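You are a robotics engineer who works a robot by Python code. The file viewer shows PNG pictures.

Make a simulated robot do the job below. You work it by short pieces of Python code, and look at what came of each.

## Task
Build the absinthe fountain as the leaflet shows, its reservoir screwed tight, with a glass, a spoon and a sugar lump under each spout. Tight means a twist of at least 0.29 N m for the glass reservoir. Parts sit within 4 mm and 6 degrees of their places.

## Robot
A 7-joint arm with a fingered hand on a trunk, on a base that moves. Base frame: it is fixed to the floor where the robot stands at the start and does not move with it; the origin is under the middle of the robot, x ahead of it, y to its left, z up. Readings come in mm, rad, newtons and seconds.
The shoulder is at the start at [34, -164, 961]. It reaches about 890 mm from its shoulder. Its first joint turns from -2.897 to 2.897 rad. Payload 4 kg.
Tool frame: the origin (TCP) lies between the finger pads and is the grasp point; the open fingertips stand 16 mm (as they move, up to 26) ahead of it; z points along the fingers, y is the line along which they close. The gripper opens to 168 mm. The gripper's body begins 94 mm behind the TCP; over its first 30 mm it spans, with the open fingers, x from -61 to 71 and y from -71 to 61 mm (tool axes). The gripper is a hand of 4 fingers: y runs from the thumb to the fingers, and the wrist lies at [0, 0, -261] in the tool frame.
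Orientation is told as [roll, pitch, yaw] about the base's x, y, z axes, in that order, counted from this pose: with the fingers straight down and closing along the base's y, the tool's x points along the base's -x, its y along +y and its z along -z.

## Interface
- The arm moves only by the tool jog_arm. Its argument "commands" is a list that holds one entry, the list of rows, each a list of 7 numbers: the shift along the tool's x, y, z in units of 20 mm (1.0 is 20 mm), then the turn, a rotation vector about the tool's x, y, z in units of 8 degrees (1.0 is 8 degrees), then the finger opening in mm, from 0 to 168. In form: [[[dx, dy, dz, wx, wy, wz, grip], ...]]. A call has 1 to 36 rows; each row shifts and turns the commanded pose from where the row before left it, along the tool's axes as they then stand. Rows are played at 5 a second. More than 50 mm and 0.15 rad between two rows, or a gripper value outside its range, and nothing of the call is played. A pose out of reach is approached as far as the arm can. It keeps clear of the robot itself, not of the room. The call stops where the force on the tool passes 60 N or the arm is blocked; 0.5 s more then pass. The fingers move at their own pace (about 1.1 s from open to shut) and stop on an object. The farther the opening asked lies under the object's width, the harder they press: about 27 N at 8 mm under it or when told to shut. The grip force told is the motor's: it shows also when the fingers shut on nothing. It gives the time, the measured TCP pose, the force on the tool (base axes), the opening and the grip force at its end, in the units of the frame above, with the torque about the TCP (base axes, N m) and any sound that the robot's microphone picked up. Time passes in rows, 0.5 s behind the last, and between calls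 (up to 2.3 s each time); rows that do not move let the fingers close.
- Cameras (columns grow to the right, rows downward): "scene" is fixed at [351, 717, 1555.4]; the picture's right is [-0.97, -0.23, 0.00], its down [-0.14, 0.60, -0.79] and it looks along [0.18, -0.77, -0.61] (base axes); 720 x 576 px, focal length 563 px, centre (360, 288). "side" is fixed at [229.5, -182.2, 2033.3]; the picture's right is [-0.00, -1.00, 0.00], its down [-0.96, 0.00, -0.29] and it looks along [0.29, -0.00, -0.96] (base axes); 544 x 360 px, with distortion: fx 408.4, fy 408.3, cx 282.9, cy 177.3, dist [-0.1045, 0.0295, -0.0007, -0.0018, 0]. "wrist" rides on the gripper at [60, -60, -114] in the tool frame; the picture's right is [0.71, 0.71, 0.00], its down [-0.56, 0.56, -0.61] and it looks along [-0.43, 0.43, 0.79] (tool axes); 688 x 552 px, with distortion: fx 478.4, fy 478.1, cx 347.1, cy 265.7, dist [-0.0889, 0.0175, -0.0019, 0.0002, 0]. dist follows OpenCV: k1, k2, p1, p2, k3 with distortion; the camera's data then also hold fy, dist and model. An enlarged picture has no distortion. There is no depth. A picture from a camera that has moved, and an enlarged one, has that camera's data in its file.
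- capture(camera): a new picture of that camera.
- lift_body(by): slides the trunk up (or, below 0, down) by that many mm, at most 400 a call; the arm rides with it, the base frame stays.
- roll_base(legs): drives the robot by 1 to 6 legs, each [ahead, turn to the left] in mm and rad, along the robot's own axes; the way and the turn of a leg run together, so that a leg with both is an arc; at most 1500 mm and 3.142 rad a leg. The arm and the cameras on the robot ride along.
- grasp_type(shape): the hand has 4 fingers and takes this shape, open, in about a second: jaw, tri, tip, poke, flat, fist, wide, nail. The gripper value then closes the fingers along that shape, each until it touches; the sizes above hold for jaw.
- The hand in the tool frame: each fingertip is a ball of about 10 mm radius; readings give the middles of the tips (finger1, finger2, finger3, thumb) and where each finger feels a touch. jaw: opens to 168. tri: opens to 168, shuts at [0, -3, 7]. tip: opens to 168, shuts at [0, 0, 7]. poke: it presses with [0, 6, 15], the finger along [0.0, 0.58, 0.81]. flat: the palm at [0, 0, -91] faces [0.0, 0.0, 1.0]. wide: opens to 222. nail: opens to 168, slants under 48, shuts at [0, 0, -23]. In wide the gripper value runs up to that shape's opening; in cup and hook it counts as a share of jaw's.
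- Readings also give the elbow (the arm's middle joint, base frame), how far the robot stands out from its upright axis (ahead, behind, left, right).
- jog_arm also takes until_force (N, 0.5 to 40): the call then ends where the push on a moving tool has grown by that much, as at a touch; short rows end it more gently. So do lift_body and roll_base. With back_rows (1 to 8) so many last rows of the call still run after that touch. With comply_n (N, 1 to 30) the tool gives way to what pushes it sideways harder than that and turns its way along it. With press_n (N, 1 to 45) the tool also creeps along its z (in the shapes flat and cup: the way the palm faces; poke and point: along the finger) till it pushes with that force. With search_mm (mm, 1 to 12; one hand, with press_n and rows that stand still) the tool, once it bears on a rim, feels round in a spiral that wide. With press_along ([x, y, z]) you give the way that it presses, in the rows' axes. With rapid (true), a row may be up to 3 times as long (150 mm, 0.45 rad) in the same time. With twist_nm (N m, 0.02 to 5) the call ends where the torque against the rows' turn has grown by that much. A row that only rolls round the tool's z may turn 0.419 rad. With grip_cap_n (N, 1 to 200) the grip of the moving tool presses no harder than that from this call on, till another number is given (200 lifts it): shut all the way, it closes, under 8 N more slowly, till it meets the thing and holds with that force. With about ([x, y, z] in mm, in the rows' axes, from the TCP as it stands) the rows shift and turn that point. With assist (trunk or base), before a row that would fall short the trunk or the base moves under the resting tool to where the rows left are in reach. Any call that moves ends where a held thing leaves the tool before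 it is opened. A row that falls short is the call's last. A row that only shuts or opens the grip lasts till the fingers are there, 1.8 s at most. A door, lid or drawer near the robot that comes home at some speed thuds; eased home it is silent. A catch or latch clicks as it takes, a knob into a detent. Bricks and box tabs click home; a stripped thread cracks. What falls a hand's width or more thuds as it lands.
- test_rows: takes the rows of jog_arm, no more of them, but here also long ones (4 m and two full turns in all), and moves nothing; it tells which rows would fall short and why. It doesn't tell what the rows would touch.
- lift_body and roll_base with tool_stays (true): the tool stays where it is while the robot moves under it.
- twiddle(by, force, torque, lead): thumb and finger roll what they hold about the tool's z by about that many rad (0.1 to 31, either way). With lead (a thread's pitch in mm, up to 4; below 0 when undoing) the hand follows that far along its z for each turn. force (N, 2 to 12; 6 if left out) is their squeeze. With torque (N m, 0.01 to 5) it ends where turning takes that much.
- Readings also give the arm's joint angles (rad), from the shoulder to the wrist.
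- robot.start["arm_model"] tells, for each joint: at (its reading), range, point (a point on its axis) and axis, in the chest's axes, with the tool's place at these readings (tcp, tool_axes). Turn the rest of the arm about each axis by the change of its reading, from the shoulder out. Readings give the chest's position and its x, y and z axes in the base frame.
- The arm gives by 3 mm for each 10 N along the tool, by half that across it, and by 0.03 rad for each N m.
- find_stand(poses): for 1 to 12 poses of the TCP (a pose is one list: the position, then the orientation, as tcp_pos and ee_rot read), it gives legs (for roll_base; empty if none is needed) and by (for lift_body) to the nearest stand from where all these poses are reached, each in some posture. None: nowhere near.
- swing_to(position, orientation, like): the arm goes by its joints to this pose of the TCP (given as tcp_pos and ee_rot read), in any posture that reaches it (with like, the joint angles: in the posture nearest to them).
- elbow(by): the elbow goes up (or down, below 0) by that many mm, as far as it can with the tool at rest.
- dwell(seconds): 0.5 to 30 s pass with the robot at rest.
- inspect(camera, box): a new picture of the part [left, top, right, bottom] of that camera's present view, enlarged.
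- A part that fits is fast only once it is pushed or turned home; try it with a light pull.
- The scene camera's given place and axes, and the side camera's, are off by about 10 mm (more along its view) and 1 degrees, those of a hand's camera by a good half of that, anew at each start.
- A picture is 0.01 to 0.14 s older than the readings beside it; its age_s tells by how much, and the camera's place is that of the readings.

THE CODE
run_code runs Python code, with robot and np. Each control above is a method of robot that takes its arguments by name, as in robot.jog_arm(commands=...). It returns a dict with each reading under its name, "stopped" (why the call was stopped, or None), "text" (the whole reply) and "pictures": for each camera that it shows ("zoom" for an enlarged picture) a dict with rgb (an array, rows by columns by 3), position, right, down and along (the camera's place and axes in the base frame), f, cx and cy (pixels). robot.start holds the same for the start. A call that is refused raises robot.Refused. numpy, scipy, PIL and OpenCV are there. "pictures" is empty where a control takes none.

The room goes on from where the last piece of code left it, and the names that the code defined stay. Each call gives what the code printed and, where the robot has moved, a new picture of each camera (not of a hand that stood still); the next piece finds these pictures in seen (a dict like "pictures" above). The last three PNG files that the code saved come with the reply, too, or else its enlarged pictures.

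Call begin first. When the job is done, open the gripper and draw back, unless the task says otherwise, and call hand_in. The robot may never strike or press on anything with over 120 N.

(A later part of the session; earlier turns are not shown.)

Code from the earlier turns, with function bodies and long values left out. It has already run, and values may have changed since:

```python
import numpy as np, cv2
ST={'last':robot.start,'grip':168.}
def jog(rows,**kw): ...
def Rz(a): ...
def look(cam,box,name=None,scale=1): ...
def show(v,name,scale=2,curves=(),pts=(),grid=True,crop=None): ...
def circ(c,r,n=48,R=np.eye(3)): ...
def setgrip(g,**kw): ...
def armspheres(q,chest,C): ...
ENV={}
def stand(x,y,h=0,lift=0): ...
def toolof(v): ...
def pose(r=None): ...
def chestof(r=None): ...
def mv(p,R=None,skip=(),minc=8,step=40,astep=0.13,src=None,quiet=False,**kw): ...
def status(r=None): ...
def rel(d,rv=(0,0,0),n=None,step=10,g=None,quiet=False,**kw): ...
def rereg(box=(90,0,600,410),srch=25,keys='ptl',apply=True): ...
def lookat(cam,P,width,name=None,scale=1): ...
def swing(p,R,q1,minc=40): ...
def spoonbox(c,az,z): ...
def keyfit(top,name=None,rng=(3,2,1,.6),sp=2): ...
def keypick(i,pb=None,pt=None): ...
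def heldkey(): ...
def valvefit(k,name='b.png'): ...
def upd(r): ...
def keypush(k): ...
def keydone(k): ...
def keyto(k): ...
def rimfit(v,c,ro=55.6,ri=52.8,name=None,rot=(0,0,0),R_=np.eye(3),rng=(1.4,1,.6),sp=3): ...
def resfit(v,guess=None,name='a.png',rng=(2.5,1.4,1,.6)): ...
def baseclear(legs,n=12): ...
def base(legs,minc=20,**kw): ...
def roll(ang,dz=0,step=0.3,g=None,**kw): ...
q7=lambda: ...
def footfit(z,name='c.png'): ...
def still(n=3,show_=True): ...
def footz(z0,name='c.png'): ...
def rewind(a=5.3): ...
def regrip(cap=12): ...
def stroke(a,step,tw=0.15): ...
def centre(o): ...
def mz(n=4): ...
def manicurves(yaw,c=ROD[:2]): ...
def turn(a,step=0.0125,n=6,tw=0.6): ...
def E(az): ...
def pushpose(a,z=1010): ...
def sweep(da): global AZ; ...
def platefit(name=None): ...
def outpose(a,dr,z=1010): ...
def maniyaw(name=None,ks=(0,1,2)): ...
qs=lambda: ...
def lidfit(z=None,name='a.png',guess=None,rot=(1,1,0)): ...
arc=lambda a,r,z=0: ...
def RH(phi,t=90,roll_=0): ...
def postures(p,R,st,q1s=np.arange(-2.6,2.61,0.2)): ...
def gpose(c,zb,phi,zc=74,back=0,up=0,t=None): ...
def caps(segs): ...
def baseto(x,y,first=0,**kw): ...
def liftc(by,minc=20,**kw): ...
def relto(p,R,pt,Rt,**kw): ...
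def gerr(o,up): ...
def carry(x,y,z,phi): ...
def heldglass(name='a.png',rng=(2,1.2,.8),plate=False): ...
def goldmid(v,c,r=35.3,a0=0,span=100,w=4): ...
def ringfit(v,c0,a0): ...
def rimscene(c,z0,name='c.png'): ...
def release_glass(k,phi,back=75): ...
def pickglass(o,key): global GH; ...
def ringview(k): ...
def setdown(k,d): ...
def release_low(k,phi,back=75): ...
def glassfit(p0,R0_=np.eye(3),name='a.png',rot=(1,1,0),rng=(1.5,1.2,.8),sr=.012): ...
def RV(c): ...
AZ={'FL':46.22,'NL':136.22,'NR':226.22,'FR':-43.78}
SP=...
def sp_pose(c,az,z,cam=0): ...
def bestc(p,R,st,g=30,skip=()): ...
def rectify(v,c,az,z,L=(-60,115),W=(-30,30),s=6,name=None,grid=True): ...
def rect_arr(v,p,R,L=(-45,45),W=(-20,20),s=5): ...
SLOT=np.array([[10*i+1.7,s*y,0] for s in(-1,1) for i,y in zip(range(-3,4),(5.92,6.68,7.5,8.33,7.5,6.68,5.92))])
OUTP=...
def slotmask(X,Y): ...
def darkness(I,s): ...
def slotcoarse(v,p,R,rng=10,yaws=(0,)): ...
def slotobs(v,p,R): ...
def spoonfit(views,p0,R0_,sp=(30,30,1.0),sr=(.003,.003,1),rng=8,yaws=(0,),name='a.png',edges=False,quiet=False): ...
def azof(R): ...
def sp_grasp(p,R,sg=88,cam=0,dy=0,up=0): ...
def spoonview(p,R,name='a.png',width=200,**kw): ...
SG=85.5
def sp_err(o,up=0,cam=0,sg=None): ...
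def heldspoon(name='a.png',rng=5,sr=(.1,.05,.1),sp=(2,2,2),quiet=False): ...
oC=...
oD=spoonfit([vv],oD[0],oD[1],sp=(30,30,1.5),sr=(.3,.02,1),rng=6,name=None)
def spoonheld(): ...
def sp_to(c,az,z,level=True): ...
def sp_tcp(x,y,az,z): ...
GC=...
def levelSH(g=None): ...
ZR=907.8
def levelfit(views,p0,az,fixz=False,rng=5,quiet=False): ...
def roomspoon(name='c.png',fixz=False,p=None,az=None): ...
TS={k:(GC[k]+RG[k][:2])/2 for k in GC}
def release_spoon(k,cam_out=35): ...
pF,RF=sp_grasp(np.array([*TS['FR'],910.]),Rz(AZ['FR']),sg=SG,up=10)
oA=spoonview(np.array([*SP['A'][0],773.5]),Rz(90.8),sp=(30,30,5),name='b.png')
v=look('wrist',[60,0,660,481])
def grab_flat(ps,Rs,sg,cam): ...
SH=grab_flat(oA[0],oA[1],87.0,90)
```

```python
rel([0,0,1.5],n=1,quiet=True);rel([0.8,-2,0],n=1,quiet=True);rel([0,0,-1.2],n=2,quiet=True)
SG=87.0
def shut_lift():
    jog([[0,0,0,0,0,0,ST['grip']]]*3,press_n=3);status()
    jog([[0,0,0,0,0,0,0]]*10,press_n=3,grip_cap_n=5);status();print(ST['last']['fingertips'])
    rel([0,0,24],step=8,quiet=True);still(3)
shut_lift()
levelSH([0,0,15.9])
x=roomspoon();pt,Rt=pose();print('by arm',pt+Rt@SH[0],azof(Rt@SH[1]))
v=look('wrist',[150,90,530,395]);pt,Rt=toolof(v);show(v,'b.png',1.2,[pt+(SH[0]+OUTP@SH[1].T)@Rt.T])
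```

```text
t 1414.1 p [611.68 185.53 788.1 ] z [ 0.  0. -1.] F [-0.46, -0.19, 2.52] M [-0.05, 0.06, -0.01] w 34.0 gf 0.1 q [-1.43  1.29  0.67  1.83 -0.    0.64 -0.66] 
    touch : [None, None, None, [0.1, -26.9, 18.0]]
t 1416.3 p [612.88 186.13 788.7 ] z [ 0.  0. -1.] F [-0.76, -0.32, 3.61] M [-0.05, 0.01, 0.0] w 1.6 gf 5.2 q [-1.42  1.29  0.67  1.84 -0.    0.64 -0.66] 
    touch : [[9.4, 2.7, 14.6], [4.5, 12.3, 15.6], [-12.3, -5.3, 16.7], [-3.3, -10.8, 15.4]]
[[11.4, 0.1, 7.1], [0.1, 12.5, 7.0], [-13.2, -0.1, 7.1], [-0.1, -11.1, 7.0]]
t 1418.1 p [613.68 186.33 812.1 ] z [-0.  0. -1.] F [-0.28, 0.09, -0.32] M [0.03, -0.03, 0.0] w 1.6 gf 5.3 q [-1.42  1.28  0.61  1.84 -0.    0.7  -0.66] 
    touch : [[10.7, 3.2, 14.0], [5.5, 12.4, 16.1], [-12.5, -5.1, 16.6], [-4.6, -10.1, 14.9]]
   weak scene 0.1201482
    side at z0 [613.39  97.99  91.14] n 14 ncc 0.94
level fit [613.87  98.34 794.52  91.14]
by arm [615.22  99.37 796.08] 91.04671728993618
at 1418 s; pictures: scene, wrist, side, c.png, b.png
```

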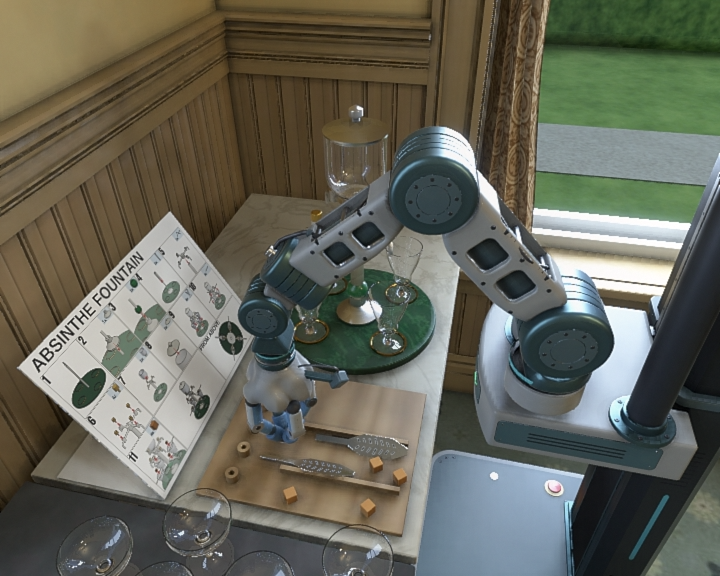

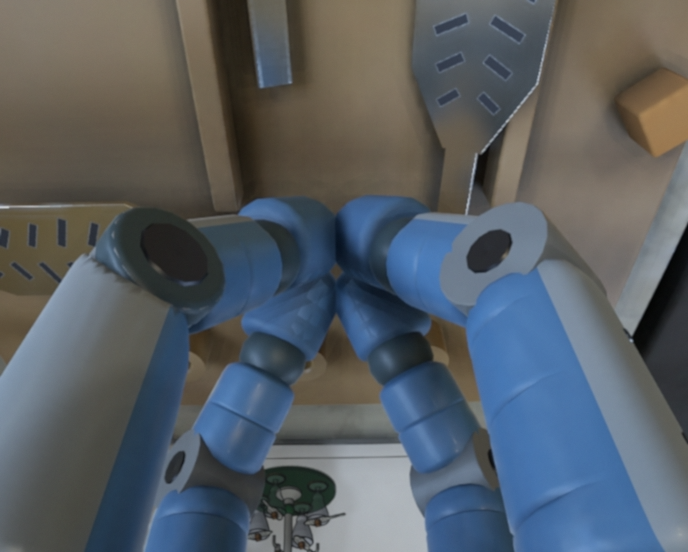

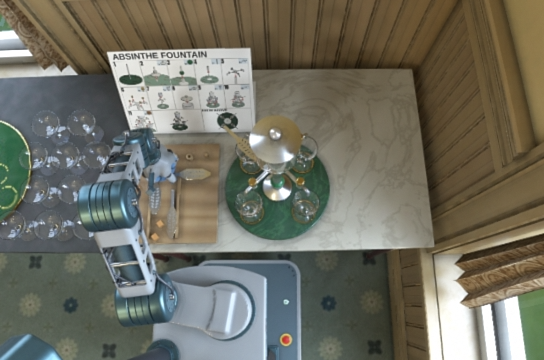

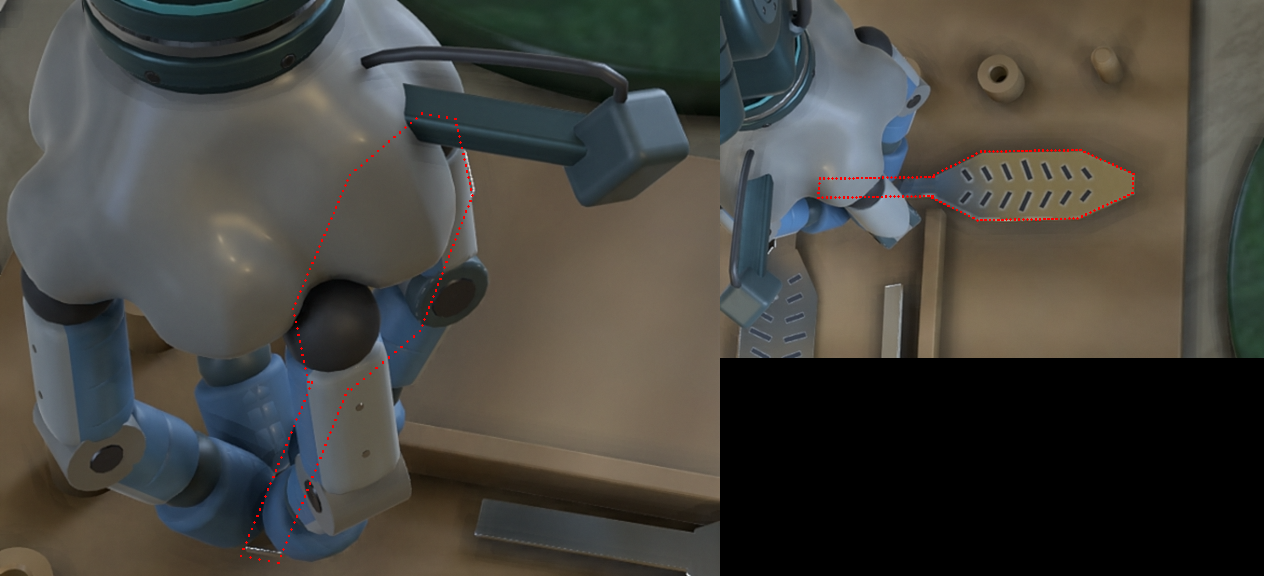

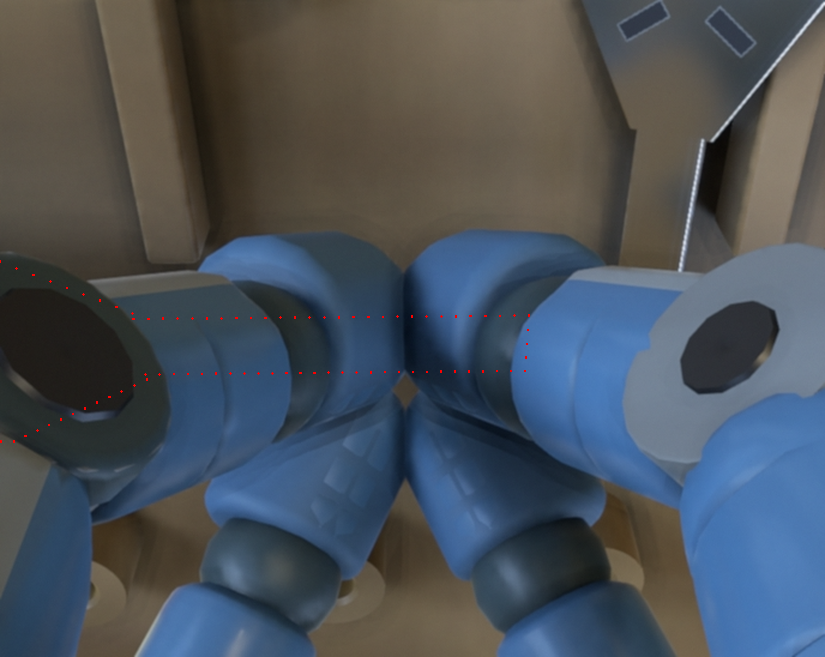

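```python
ENV.pop('spA');spoonheld()
mv(*sp_tcp(600,170,85,860),step=25,quiet=True)
mv(*sp_tcp(530,110,35,960),step=30,astep=.1)
base([[-70,0],[0,0.55],[-315,0],[0,-0.55]]);status();print(chestof()[0])
```

```text
t 1421.6 p [528.37 110.03 978.2 ] z [-0.01  0.01 -1.  ] F [-0.1, 0.7, 0.4] M [0.02, -0.04, 0.0] w 1.6 gf 5.1 q [-1.44  1.52  0.    2.04 -0.01  1.11  0.11] 
    touch : [[10.2, 3.4, 14.9], [4.8, 11.6, 16.1], [-11.9, -4.5, 17.3], [-3.6, -9.4, 15.7]]
   clr [(65.5, 'gNL', 'held', 0.5), (76.6, 'rail2', 'held', 0.08)]
baseclear ([(104.2, 'gNL', 'held'), (125.7, 'coupe1', 'held'), (129.9, 'manifold', 'held')], array([-195.57, -200.08, 1073.82]), np.float64(0.324846411994448))
base [-192.0, -199.1, 0.004] None [452.0, 261.0, 267.0, 267.0]
t 1427.5 p [195.06 -56.16 979.1 ] z [-0.01  0.01 -1.  ] F [0.1, -0.4, -0.4] M [0.02, -0.05, 0.01] w 1.6 gf 4.9 q [-1.44  1.52  0.    2.04 -0.01  1.11  0.11] 
    touch : [[10.1, 4.2, 15.1], [5.0, 10.9, 16.4], [-11.8, -5.0, 16.5], [-3.8, -9.8, 15.5]]
[-193.47 -199.81 1073.6 ]
at 1428 s; pictures: scene, wrist, side
```

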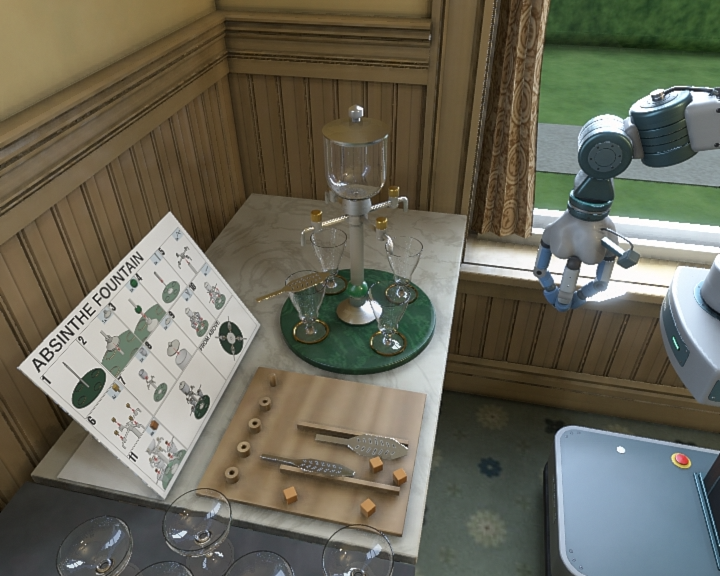

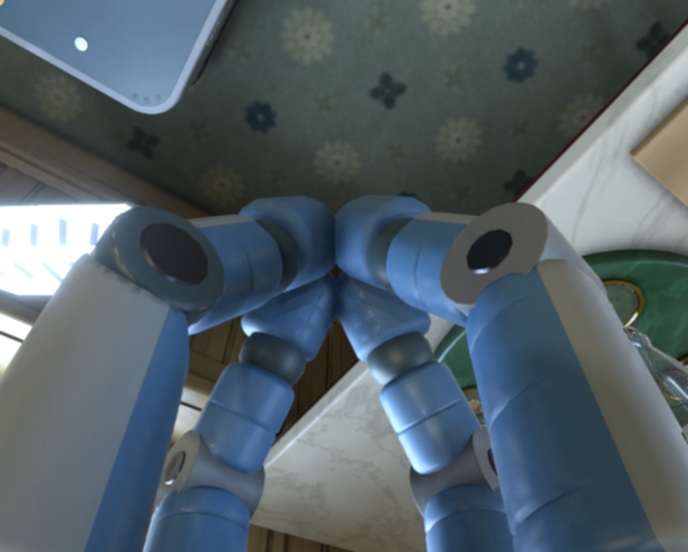

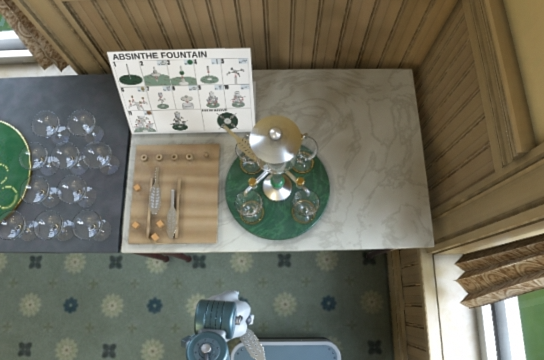

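```python
mv(*sp_tcp(300,-200,20,960),step=30,astep=.1)
mv(*sp_tcp(400,-470,-10,960),step=30,astep=.1)
p,R=pose()
for q in postures(p,R,chestof()): print(q)
```

```text
t 1429.4 p [ 300.23 -201.33  974.  ] z [-0. -0. -1.] F [0.6, -0.4, -0.1] M [0.03, 0.0, -0.01] w 1.6 gf 5.3 q [-1.03  1.43  0.26  1.73  0.01  1.16  0.04] 
    touch : [[9.4, 3.8, 14.4], [5.2, 11.9, 16.0], [-11.6, -5.3, 16.9], [-4.8, -10.0, 14.3]]
   clr [(139.1, 'manifold', 'f2p', 1.0), (148.1, 'gNR', 'f2d', 1.0)]
t 1431.8 p [ 398.14 -467.32  975.6 ] z [-0.    0.01 -1.  ] F [-0.5, 0.5, 0.1] M [-0.03, -0.02, 0.03] w 1.6 gf 4.6 q [-0.28  1.    0.73  0.99 -0.02  1.42  0.27] 
    touch : [[10.8, 4.1, 14.5], [5.1, 12.1, 14.6], [-11.4, -5.6, 18.1], [-4.0, -9.7, 15.1]]
   clr [(108.9, 'manifold', 'f1p', 0.5), (120.6, 'gNR', 'held', 0.38)]
[-0.4   1.14  0.84  0.81 -0.05  1.5   0.28]
[-0.2   0.9   0.67  1.1  -0.02  1.38  0.29]
[ 0.    0.65  0.56  1.27 -0.02  1.31  0.34]
[ 0.2   0.38  0.49  1.38 -0.01  1.27  0.4 ]
[ 0.4   0.11  0.46  1.43 -0.01  1.25  0.48]
[ 0.6  -0.17  0.46  1.42 -0.02  1.26  0.55]
[ 0.8  -0.44  0.51  1.36 -0.02  1.28  0.63]
[ 1.   -0.7   0.58  1.24 -0.02  1.32  0.69]
[ 1.2  -0.95  0.7   1.04 -0.03  1.4   0.75]
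at 1432 s; pictures: scene, wrist, side
```

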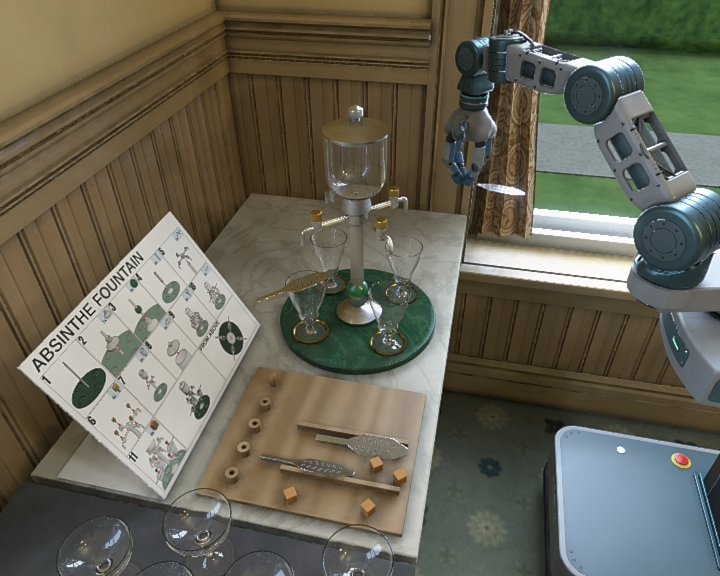

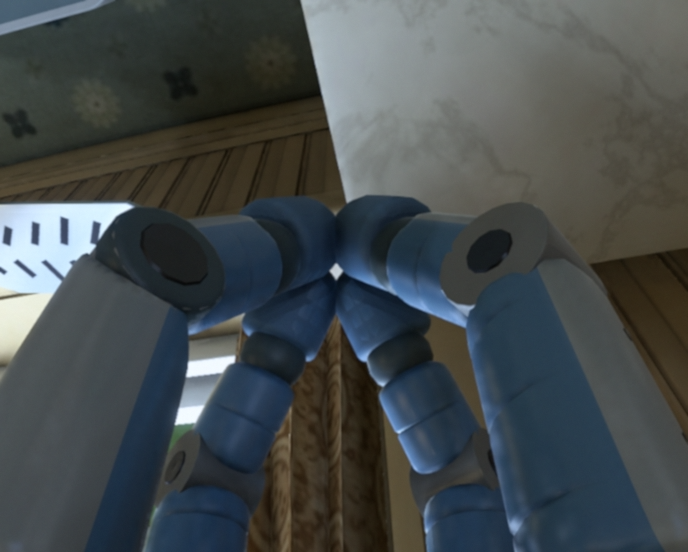

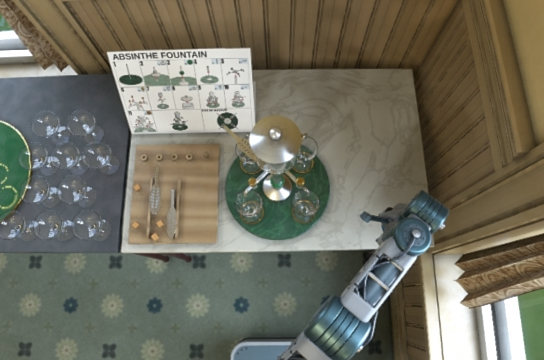

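```python
p,R=sp_tcp(390,-450,-15,960)
swing(p,R,1.0)
base([[325,0]]);status();print(chestof()[0])
v=rereg()
```

```text
swing [ 1.   -0.74  0.53  1.33 -0.    1.29  0.8 ] [(130.9, 'manifold', 'cam', 0.83), (134.7, 'vkey2', 'cam', 0.69), (154.5, 'rightwall', 'j6', 0.45)]
t 1435.0 p [ 390.82 -450.13  975.4 ] z [ 0.  0. -1.] F [-0.6, 0.4, -0.7] M [-0.02, -0.03, 0.0] w 1.6 gf 5.1 q [ 0.98 -0.72  0.51  1.35 -0.    1.27  0.8 ] 
    touch : [[11.1, 3.6, 14.4], [5.2, 12.6, 16.6], [-12.5, -4.6, 16.1], [-3.7, -9.9, 14.6]]
baseclear ([(103.6, 'vkey2', 'cam'), (105.1, 'vkey3', 'cam'), (106.1, 'manifold', 'cam')], array([ 131.62, -197.62, 1074.93]), np.float64(0.4222475816058062))
base [135.4, -200.8, 0.004] None [641.0, 255.0, 267.0, 314.0]
t 1437.2 p [ 715.42 -448.65  976.4 ] z [ 0.  0. -1.] F [0.0, 0.2, -0.1] M [0.0, 0.01, 0.0] w 1.6 gf 4.9 q [ 0.98 -0.72  0.51  1.35 -0.01  1.28  0.8 ] 
    touch : [[11.4, 3.5, 15.9], [5.5, 11.9, 16.0], [-11.2, -4.2, 15.7], [-3.9, -9.9, 15.3]]
[ 131.13 -197.53 1075.2 ]
reg [ 1.11  0.27  0.23 -0.29  0.42 -1.75] {'t': (23, 39)} med 0.48
WC yaw mrad -0.6 shift at rod [0.61 1.82 0.  ]
at 1437 s; pictures: scene, wrist, side, 1966_zoom.png
```

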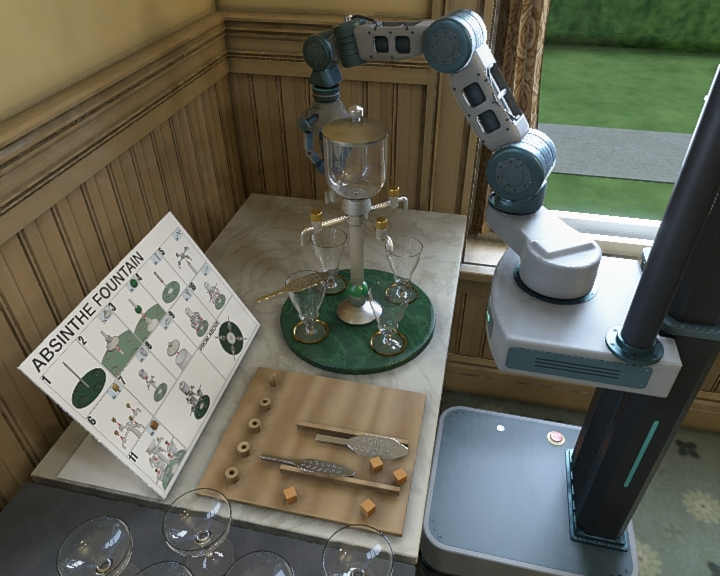

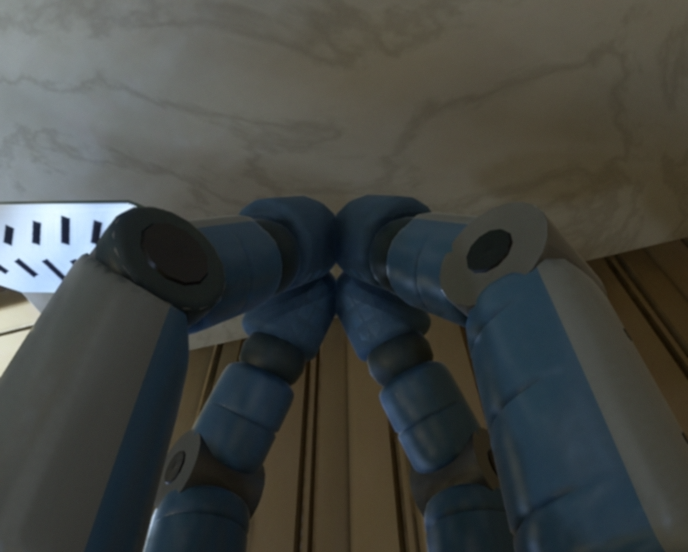

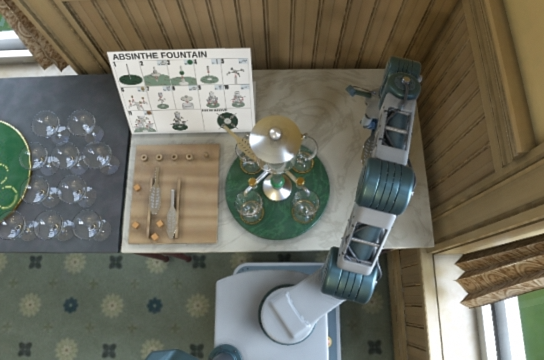

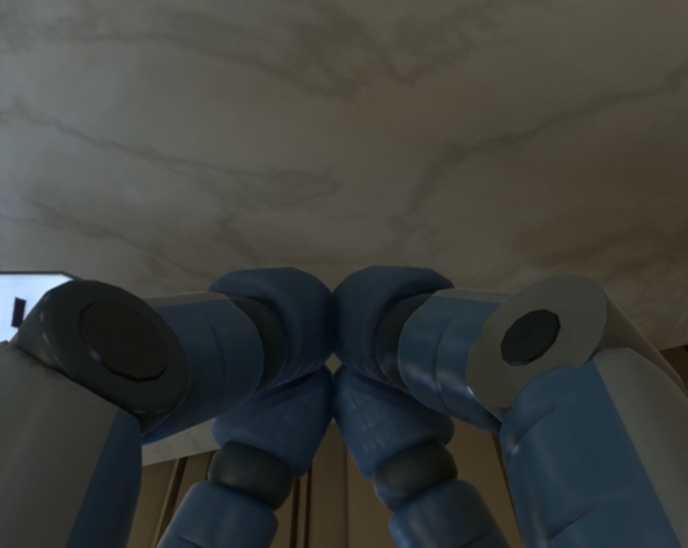

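```python
mv(*sp_tcp(735,-375,-44,940),step=25,astep=.1)
mv(*sp_to(TS['FR'],AZ['FR'],935),step=15)
mv(*sp_to(TS['FR'],AZ['FR'],917),step=5,skip=('gFR',),quiet=True);still(2)
x=roomspoon();pt,Rt=pose();print('by arm',pt+Rt@SH[0],azof(Rt@SH[1]),'target',TS['FR'])
```

```text
t 1438.7 p [ 735.29 -373.68  955.8 ] z [-0. -0. -1.] F [0.1, 1.1, 0.3] M [-0.02, -0.02, 0.01] w 1.6 gf 4.3 q [ 0.85 -0.72  0.49  1.46  0.01  1.19  1.43] 
    touch : [[11.0, 3.9, 15.1], [5.3, 11.7, 15.9], [-11.5, -5.1, 15.4], [-4.4, -10.0, 15.2]]
   clr [(26.0, 'gFR', 'held', 1.0), (59.2, 'manifold', 'held', 1.0)]
t 1440.2 p [ 722.03 -306.47  951.  ] z [ 0. -0. -1.] F [-1.1, -0.3, 0.1] M [0.01, -0.01, -0.02] w 1.6 gf 4.9 q [ 0.79 -0.81  0.41  1.61  0.01  1.13  1.56] 
    touch : [[11.4, 4.1, 14.5], [5.0, 12.0, 15.8], [-12.1, -5.2, 16.1], [-3.5, -10.7, 15.4]]
   clr [(21.0, 'gFR', 'held', 1.0), (41.4, 'manifold', 'palm', 1.0)]
t 1442.0 p [ 722.63 -305.47  933.7 ] z [-0.  0. -1.] F [0.28, 0.14, -0.42] M [-0.01, -0.04, 0.03] w 1.6 gf 5.2 q [ 0.8  -0.81  0.43  1.63 -0.01  1.08  1.58] 
    touch : [[11.4, 4.1, 15.0], [4.7, 12.6, 16.6], [-11.8, -4.9, 16.3], [-4.0, -10.3, 14.9]]
    scene at z0 [ 656.9  -244.41  -43.95] n 11 ncc 0.76
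    side at z0 [ 657.12 -247.7   -43.68] n 14 ncc 0.71
level fit [ 657.76 -247.64  916.07  -43.77]
by arm [ 660.06 -244.91  918.23] -44.04253135736629 target [ 659.55 -246.17]
at 1442 s; pictures: scene, wrist, side, c.png
```

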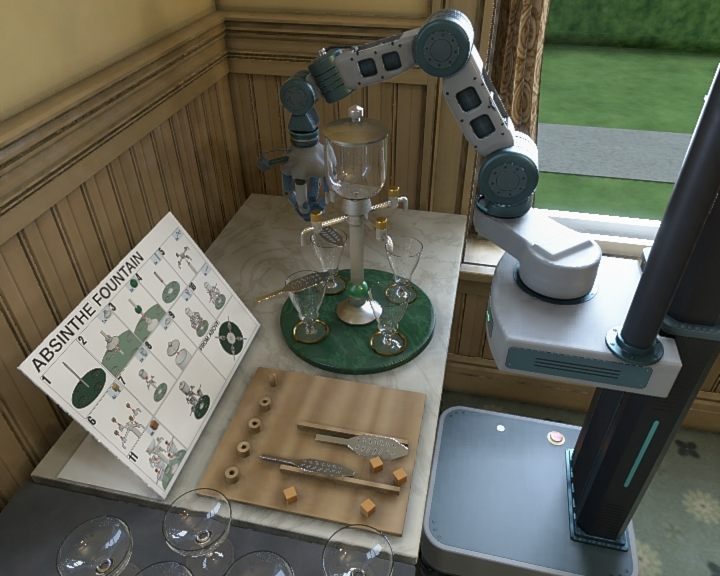

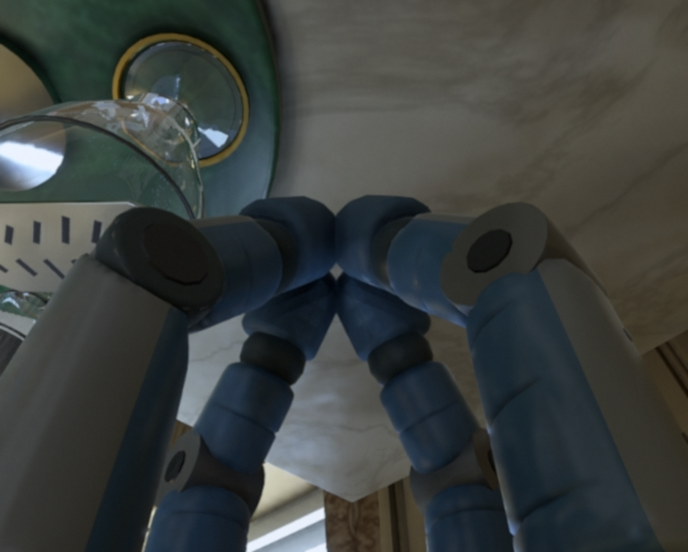

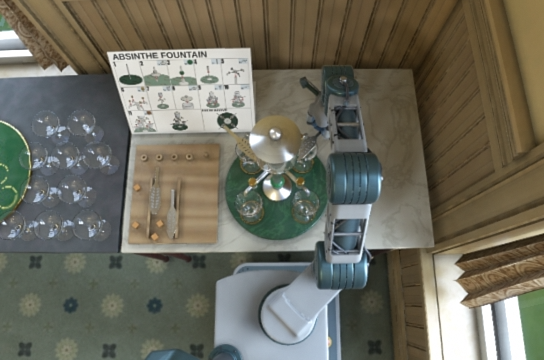

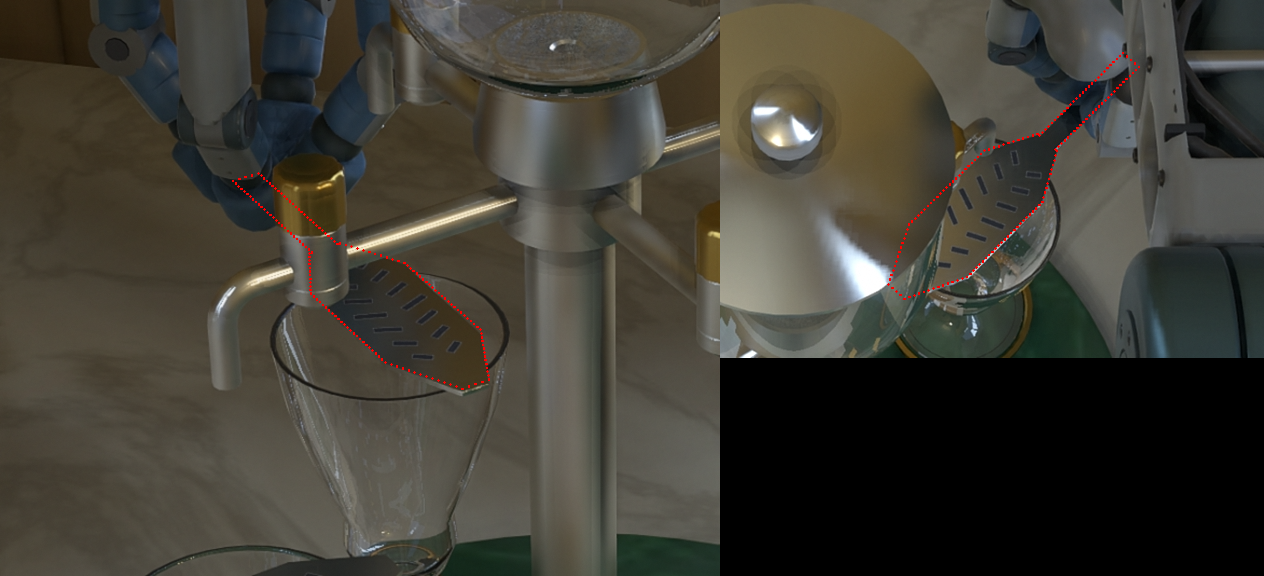

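```python
rel([1.8,1.4,-3],n=3,quiet=True,until_force=2);still(2,False)
x=roomspoon(None)
d=np.r_[TS['FR']-x[:2],909.9-x[2]];print(d)
rel(d,step=1,quiet=True,until_force=2);still(3)
x=roomspoon()
v=look('wrist',[0,80,300,321]);show(v,'a.png',1.3,[x[:3]+OUTP@Rz(x[3]).T,circ([*GC['FR'],ZR],38.85,90),x[:3]+SLOT@Rz(x[3]).T])
vt=lookat('side',[*GC['FR'],908],130);show(vt,'b.png',1.6,[x[:3]+OUTP@Rz(x[3]).T,circ([*GC['FR'],ZR],38.85,90)])
```

```text
scene at z0 [ 659.52 -244.92  -44.16] n 14 ncc 0.71
    side at z0 [ 659.81 -246.42  -43.76] n 11 ncc 0.68
level fit [ 659.79 -246.14  913.18  -45.03]
[-0.24 -0.03 -3.28]
t 1445.3 p [ 724.93 -304.47  928.  ] z [-0.    0.01 -1.  ] F [0.12, -0.04, 0.29] M [0.04, 0.01, -0.01] w 1.5 gf 5.3 q [ 0.79 -0.8   0.45  1.63 -0.01  1.06  1.58] 
    touch : [[9.6, 4.6, 15.2], [4.8, 12.5, 16.0], [-11.7, -4.8, 17.0], [-4.1, -10.0, 14.7]]
    scene at z0 [ 658.39 -243.17  -43.85] n 14 ncc 0.74
    side at z0 [ 658.54 -246.69  -43.7 ] n 11 ncc 0.66
level fit [ 659.24 -246.85  910.33  -43.95]
at 1445 s; pictures: scene, wrist, side, c.png, a.png, b.png
```

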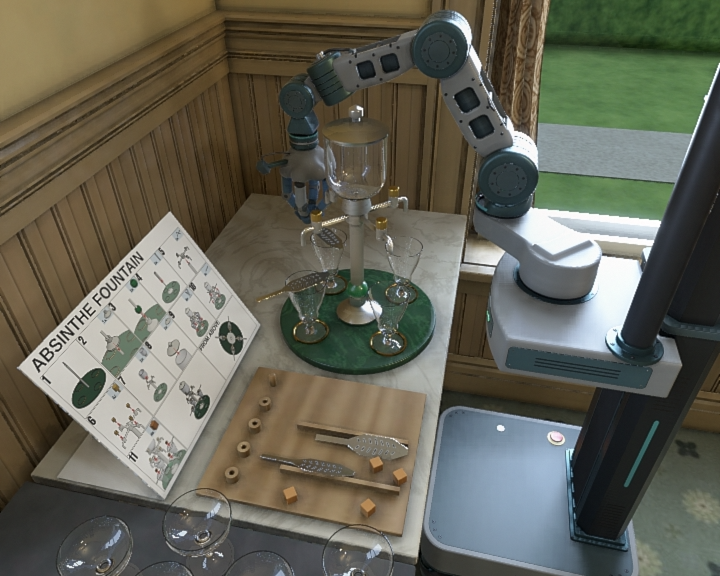

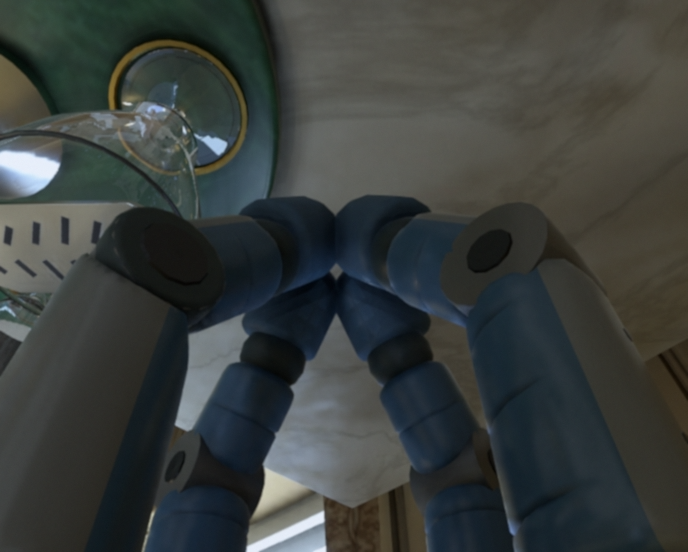

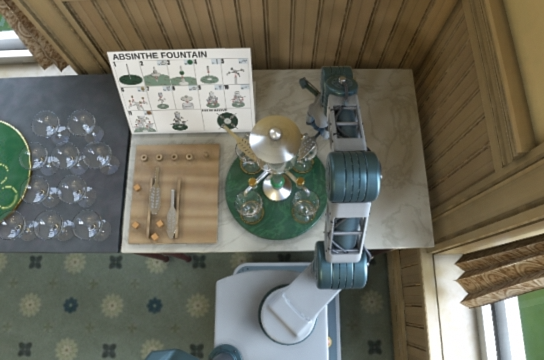

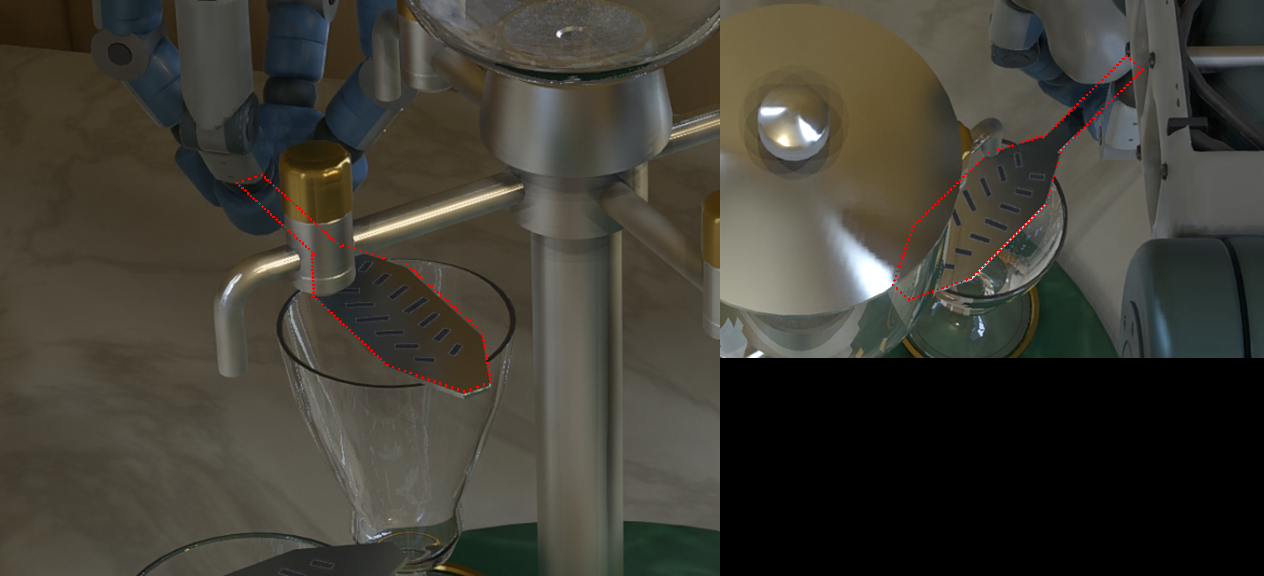

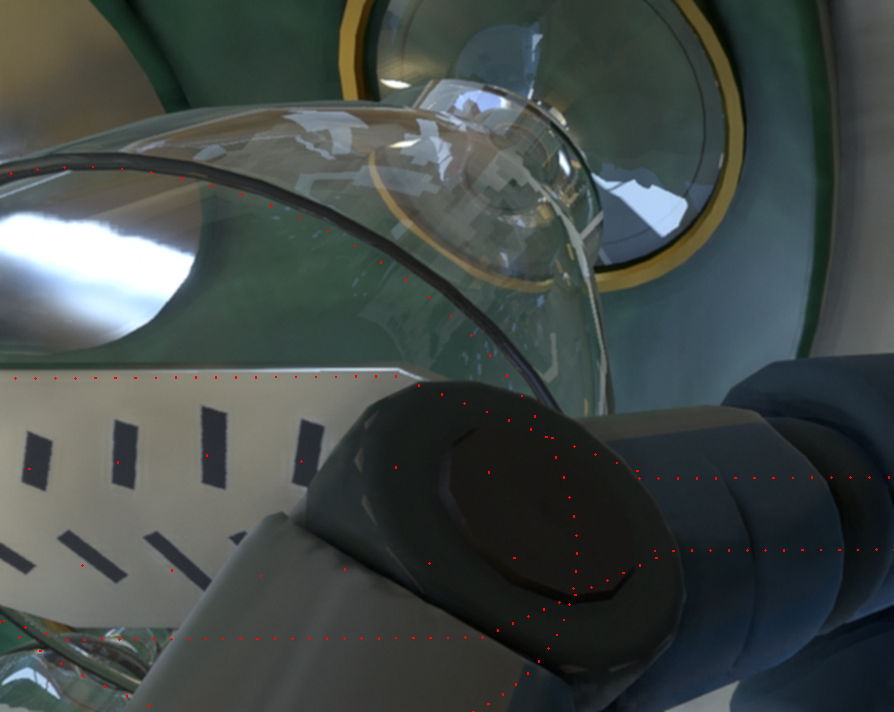

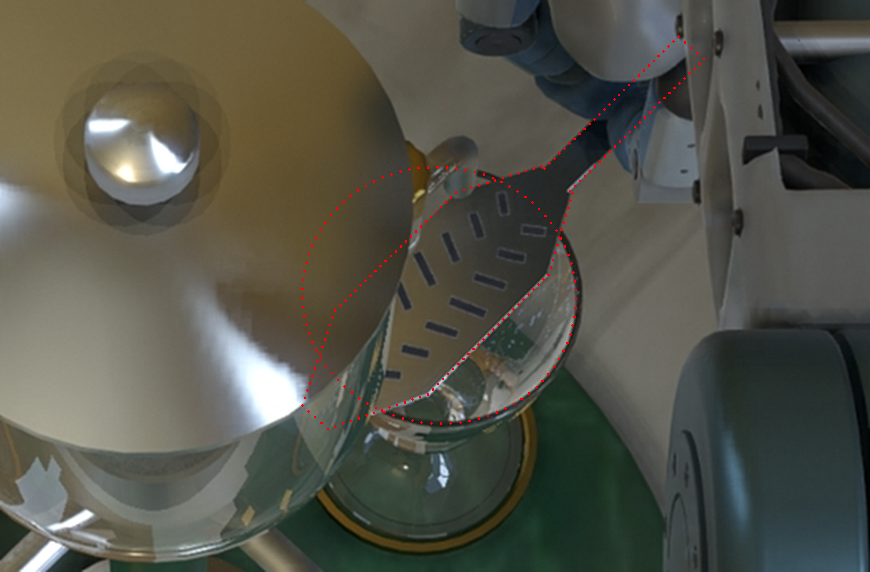

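```python
x=release_spoon('FR');print(x[:2]-TS['FR']);status()
```

```text
scene at z0 [ 659.4  -246.04  -43.51] n 13 ncc 0.77
    side at z0 [ 659.35 -246.69  -43.57] n 11 ncc 0.70
level fit [ 659.33 -246.73  909.57  -43.8 ]
[-0.22 -0.55]
t 1450.9 p [ 738.52 -318.58  958.9 ] z [-0.    0.01 -1.  ] F [-0.22, 0.18, -0.46] M [-0.01, -0.03, 0.0] w 69.6 gf 0.0 q [ 0.8  -0.78  0.46  1.49 -0.02  1.19  1.56]
at 1451 s; pictures: scene, wrist, side, c.png
```

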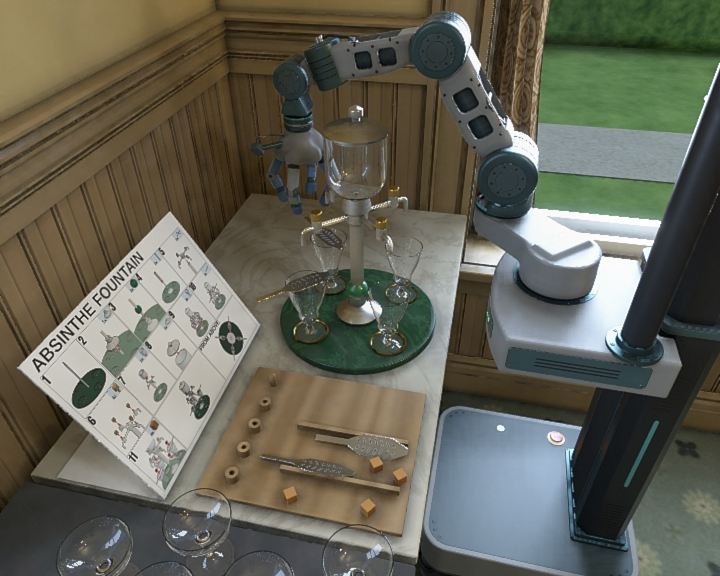

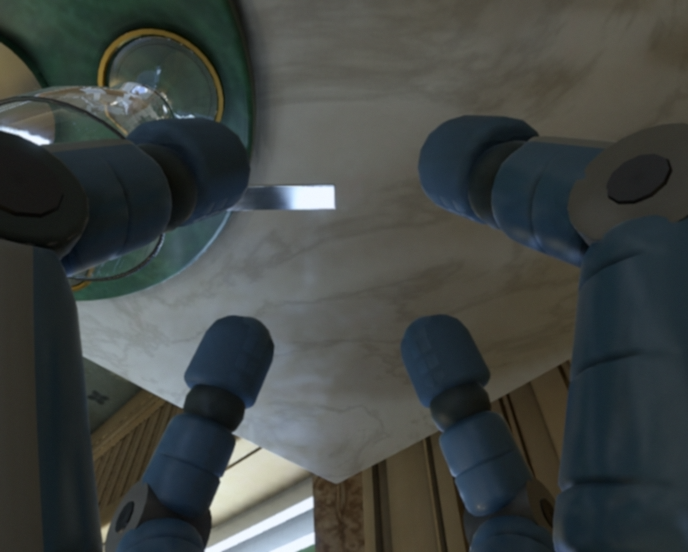

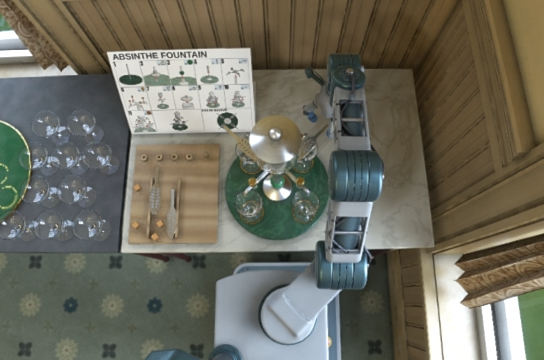

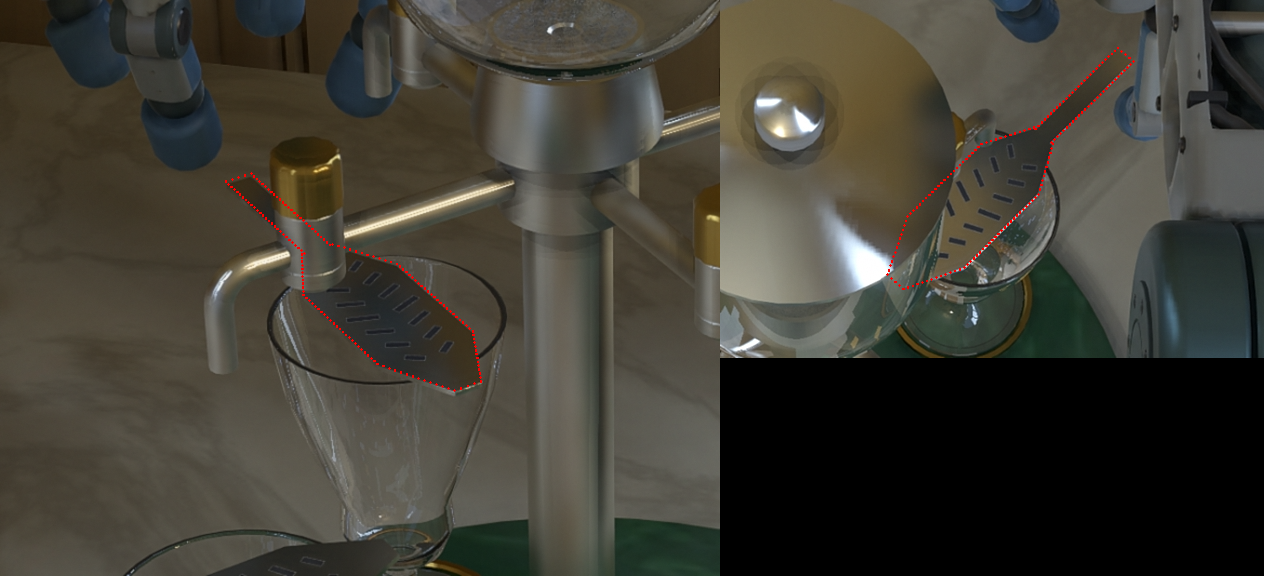

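```python
mv([715,-445,985],RV(70),quiet=True)
base([[-325,0]])
mv([300,-300,1000],RV(80),quiet=True)
swing([260,-150,1000],RV(80),-1.0)
mv([200,-50,1000],RV(60))
```

```text
baseclear ([(106.6, 'vkey2', 'cam'), (107.6, 'vkey3', 'cam'), (107.9, 'res', 'cam')], array([-191.9 , -198.48, 1074.97]), np.float64(0.3275391029854024))
base [-193.6, -198.8, 0.012] None [664.0, 261.0, 267.0, 334.0]
swing [-1.    1.3   0.01  1.95  0.    1.18  0.66] [(81.3, 'manifold', 'f1p', 0.31), (85.5, 'vkey2', 'f1p', 0.38), (99.4, 'gNR', 'f1t', 0.38)]
t 1459.9 p [ 259.52 -150.   1000.8 ] z [ 0. -0. -1.] F [-0.1, -0.1, -0.6] M [0.0, -0.01, -0.02] w 69.7 gf 0.0 q [-0.9   1.19 -0.05  2.01 -0.01  1.17  0.68] 
t 1461.0 p [ 198.58  -48.96 1000.1 ] z [-0. -0. -1.] F [0.5, 0.7, 0.2] M [0.01, 0.01, 0.0] w 69.7 gf 0.0 q [-1.16  1.18 -0.18  2.15  0.    1.18  1.3 ] 
   clr [(168.4, 'manifold', 'f1p', 0.1), (176.4, 'gNL', 'f1t', 0.1)]
at 1461 s; pictures: scene, wrist, side
```

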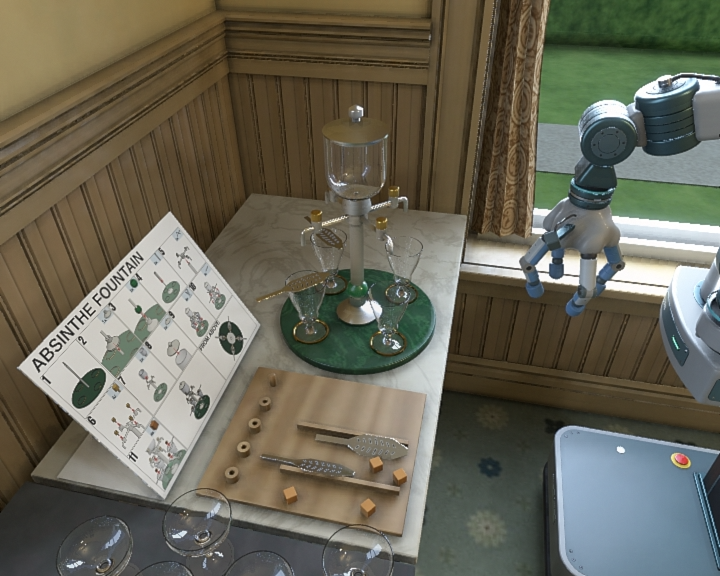

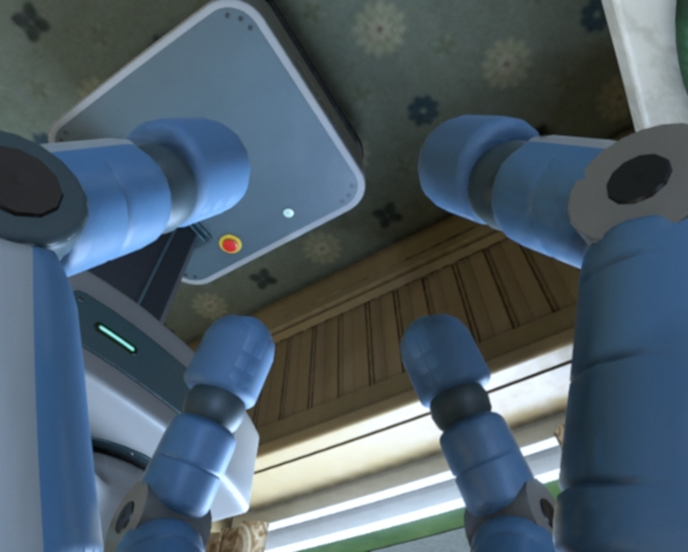

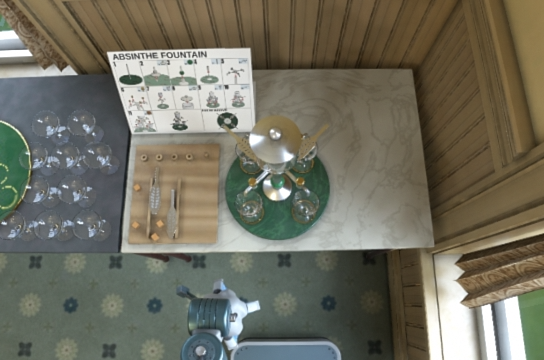

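```python
ch,C=chestof();print(ch,azof(C))
L=(-35-ch[1])/np.sin(0.55)
base([[0,0.55-np.radians(azof(C))],[L,0],[0,-0.55]])
ch,C=chestof();base([[135-ch[0],0]]);print(chestof()[0])
setgrip(130)
mv([600,195,900],RV(5));still(2)
v=look('wrist',[120,0,570,361]);show(v,'a.png',1.4)
oC=spoonfit([v],oC[0],oC[1],sp=(30,30,1.5),sr=(.3,.02,1),rng=8,name=None)
oD=spoonfit([v],oD[0],oD[1],sp=(30,30,1.5),sr=(.3,.02,1),rng=8,name=None)
```

```text
[-191.41 -198.14 1074.3 ] 0.3275402488441233
baseclear ([(118.5, 'manifold', 'f2p'), (128.4, 'coupe1', 'f1t'), (133.9, 'vkey1', 'f2p')], array([  74.67,  -35.  , 1074.26]), np.float64(-4.909120883111061e-09))
base [70.1, -41.5, 0.006] None [479.0, 260.0, 267.0, 267.0]
baseclear ([(119.6, 'manifold', 'f2p'), (132.2, 'vkey1', 'f2p'), (135.6, 'gNL', 'f2t')], array([ 135.  ,  -35.14, 1073.6 ]), np.float64(0.23013976375131956))
base [134.5, -39.0, 0.008] None [479.0, 259.0, 267.0, 267.0]
[ 136.79  -34.03 1074.8 ]
t 1470.5 p [602.02 194.6  900.4 ] z [ 0.  0. -1.] F [-0.5, -0.8, -1.1] M [-0.01, -0.03, 0.03] w 130.1 gf 0.0 q [-1.22  1.02  0.3   1.95  0.    0.89  2.48] 
   clr [(85.0, 'coupe0', 'tht', 1.0), (93.8, 'keyposts', 'tht', 1.0)]
t 1471.0 p [602.12 194.6  900.4 ] z [ 0.  0. -1.] F [0.2, -0.16, 0.04] M [0.02, -0.01, 0.0] w 130.1 gf 0.0 q [-1.22  1.02  0.3   1.95 -0.    0.88  2.48] 
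spoon [462.46 165.48 779.73] az 1.96 pitch -9.5 roll -361.1 mrad ncc 0.94 n [14] e 0.025
spoon [539.27 223.92 781.29] az 0.71 pitch -0.9 roll 416.8 mrad ncc 0.96 n [14] e 0.030
at 1471 s; pictures: scene, wrist, side, a.png
```

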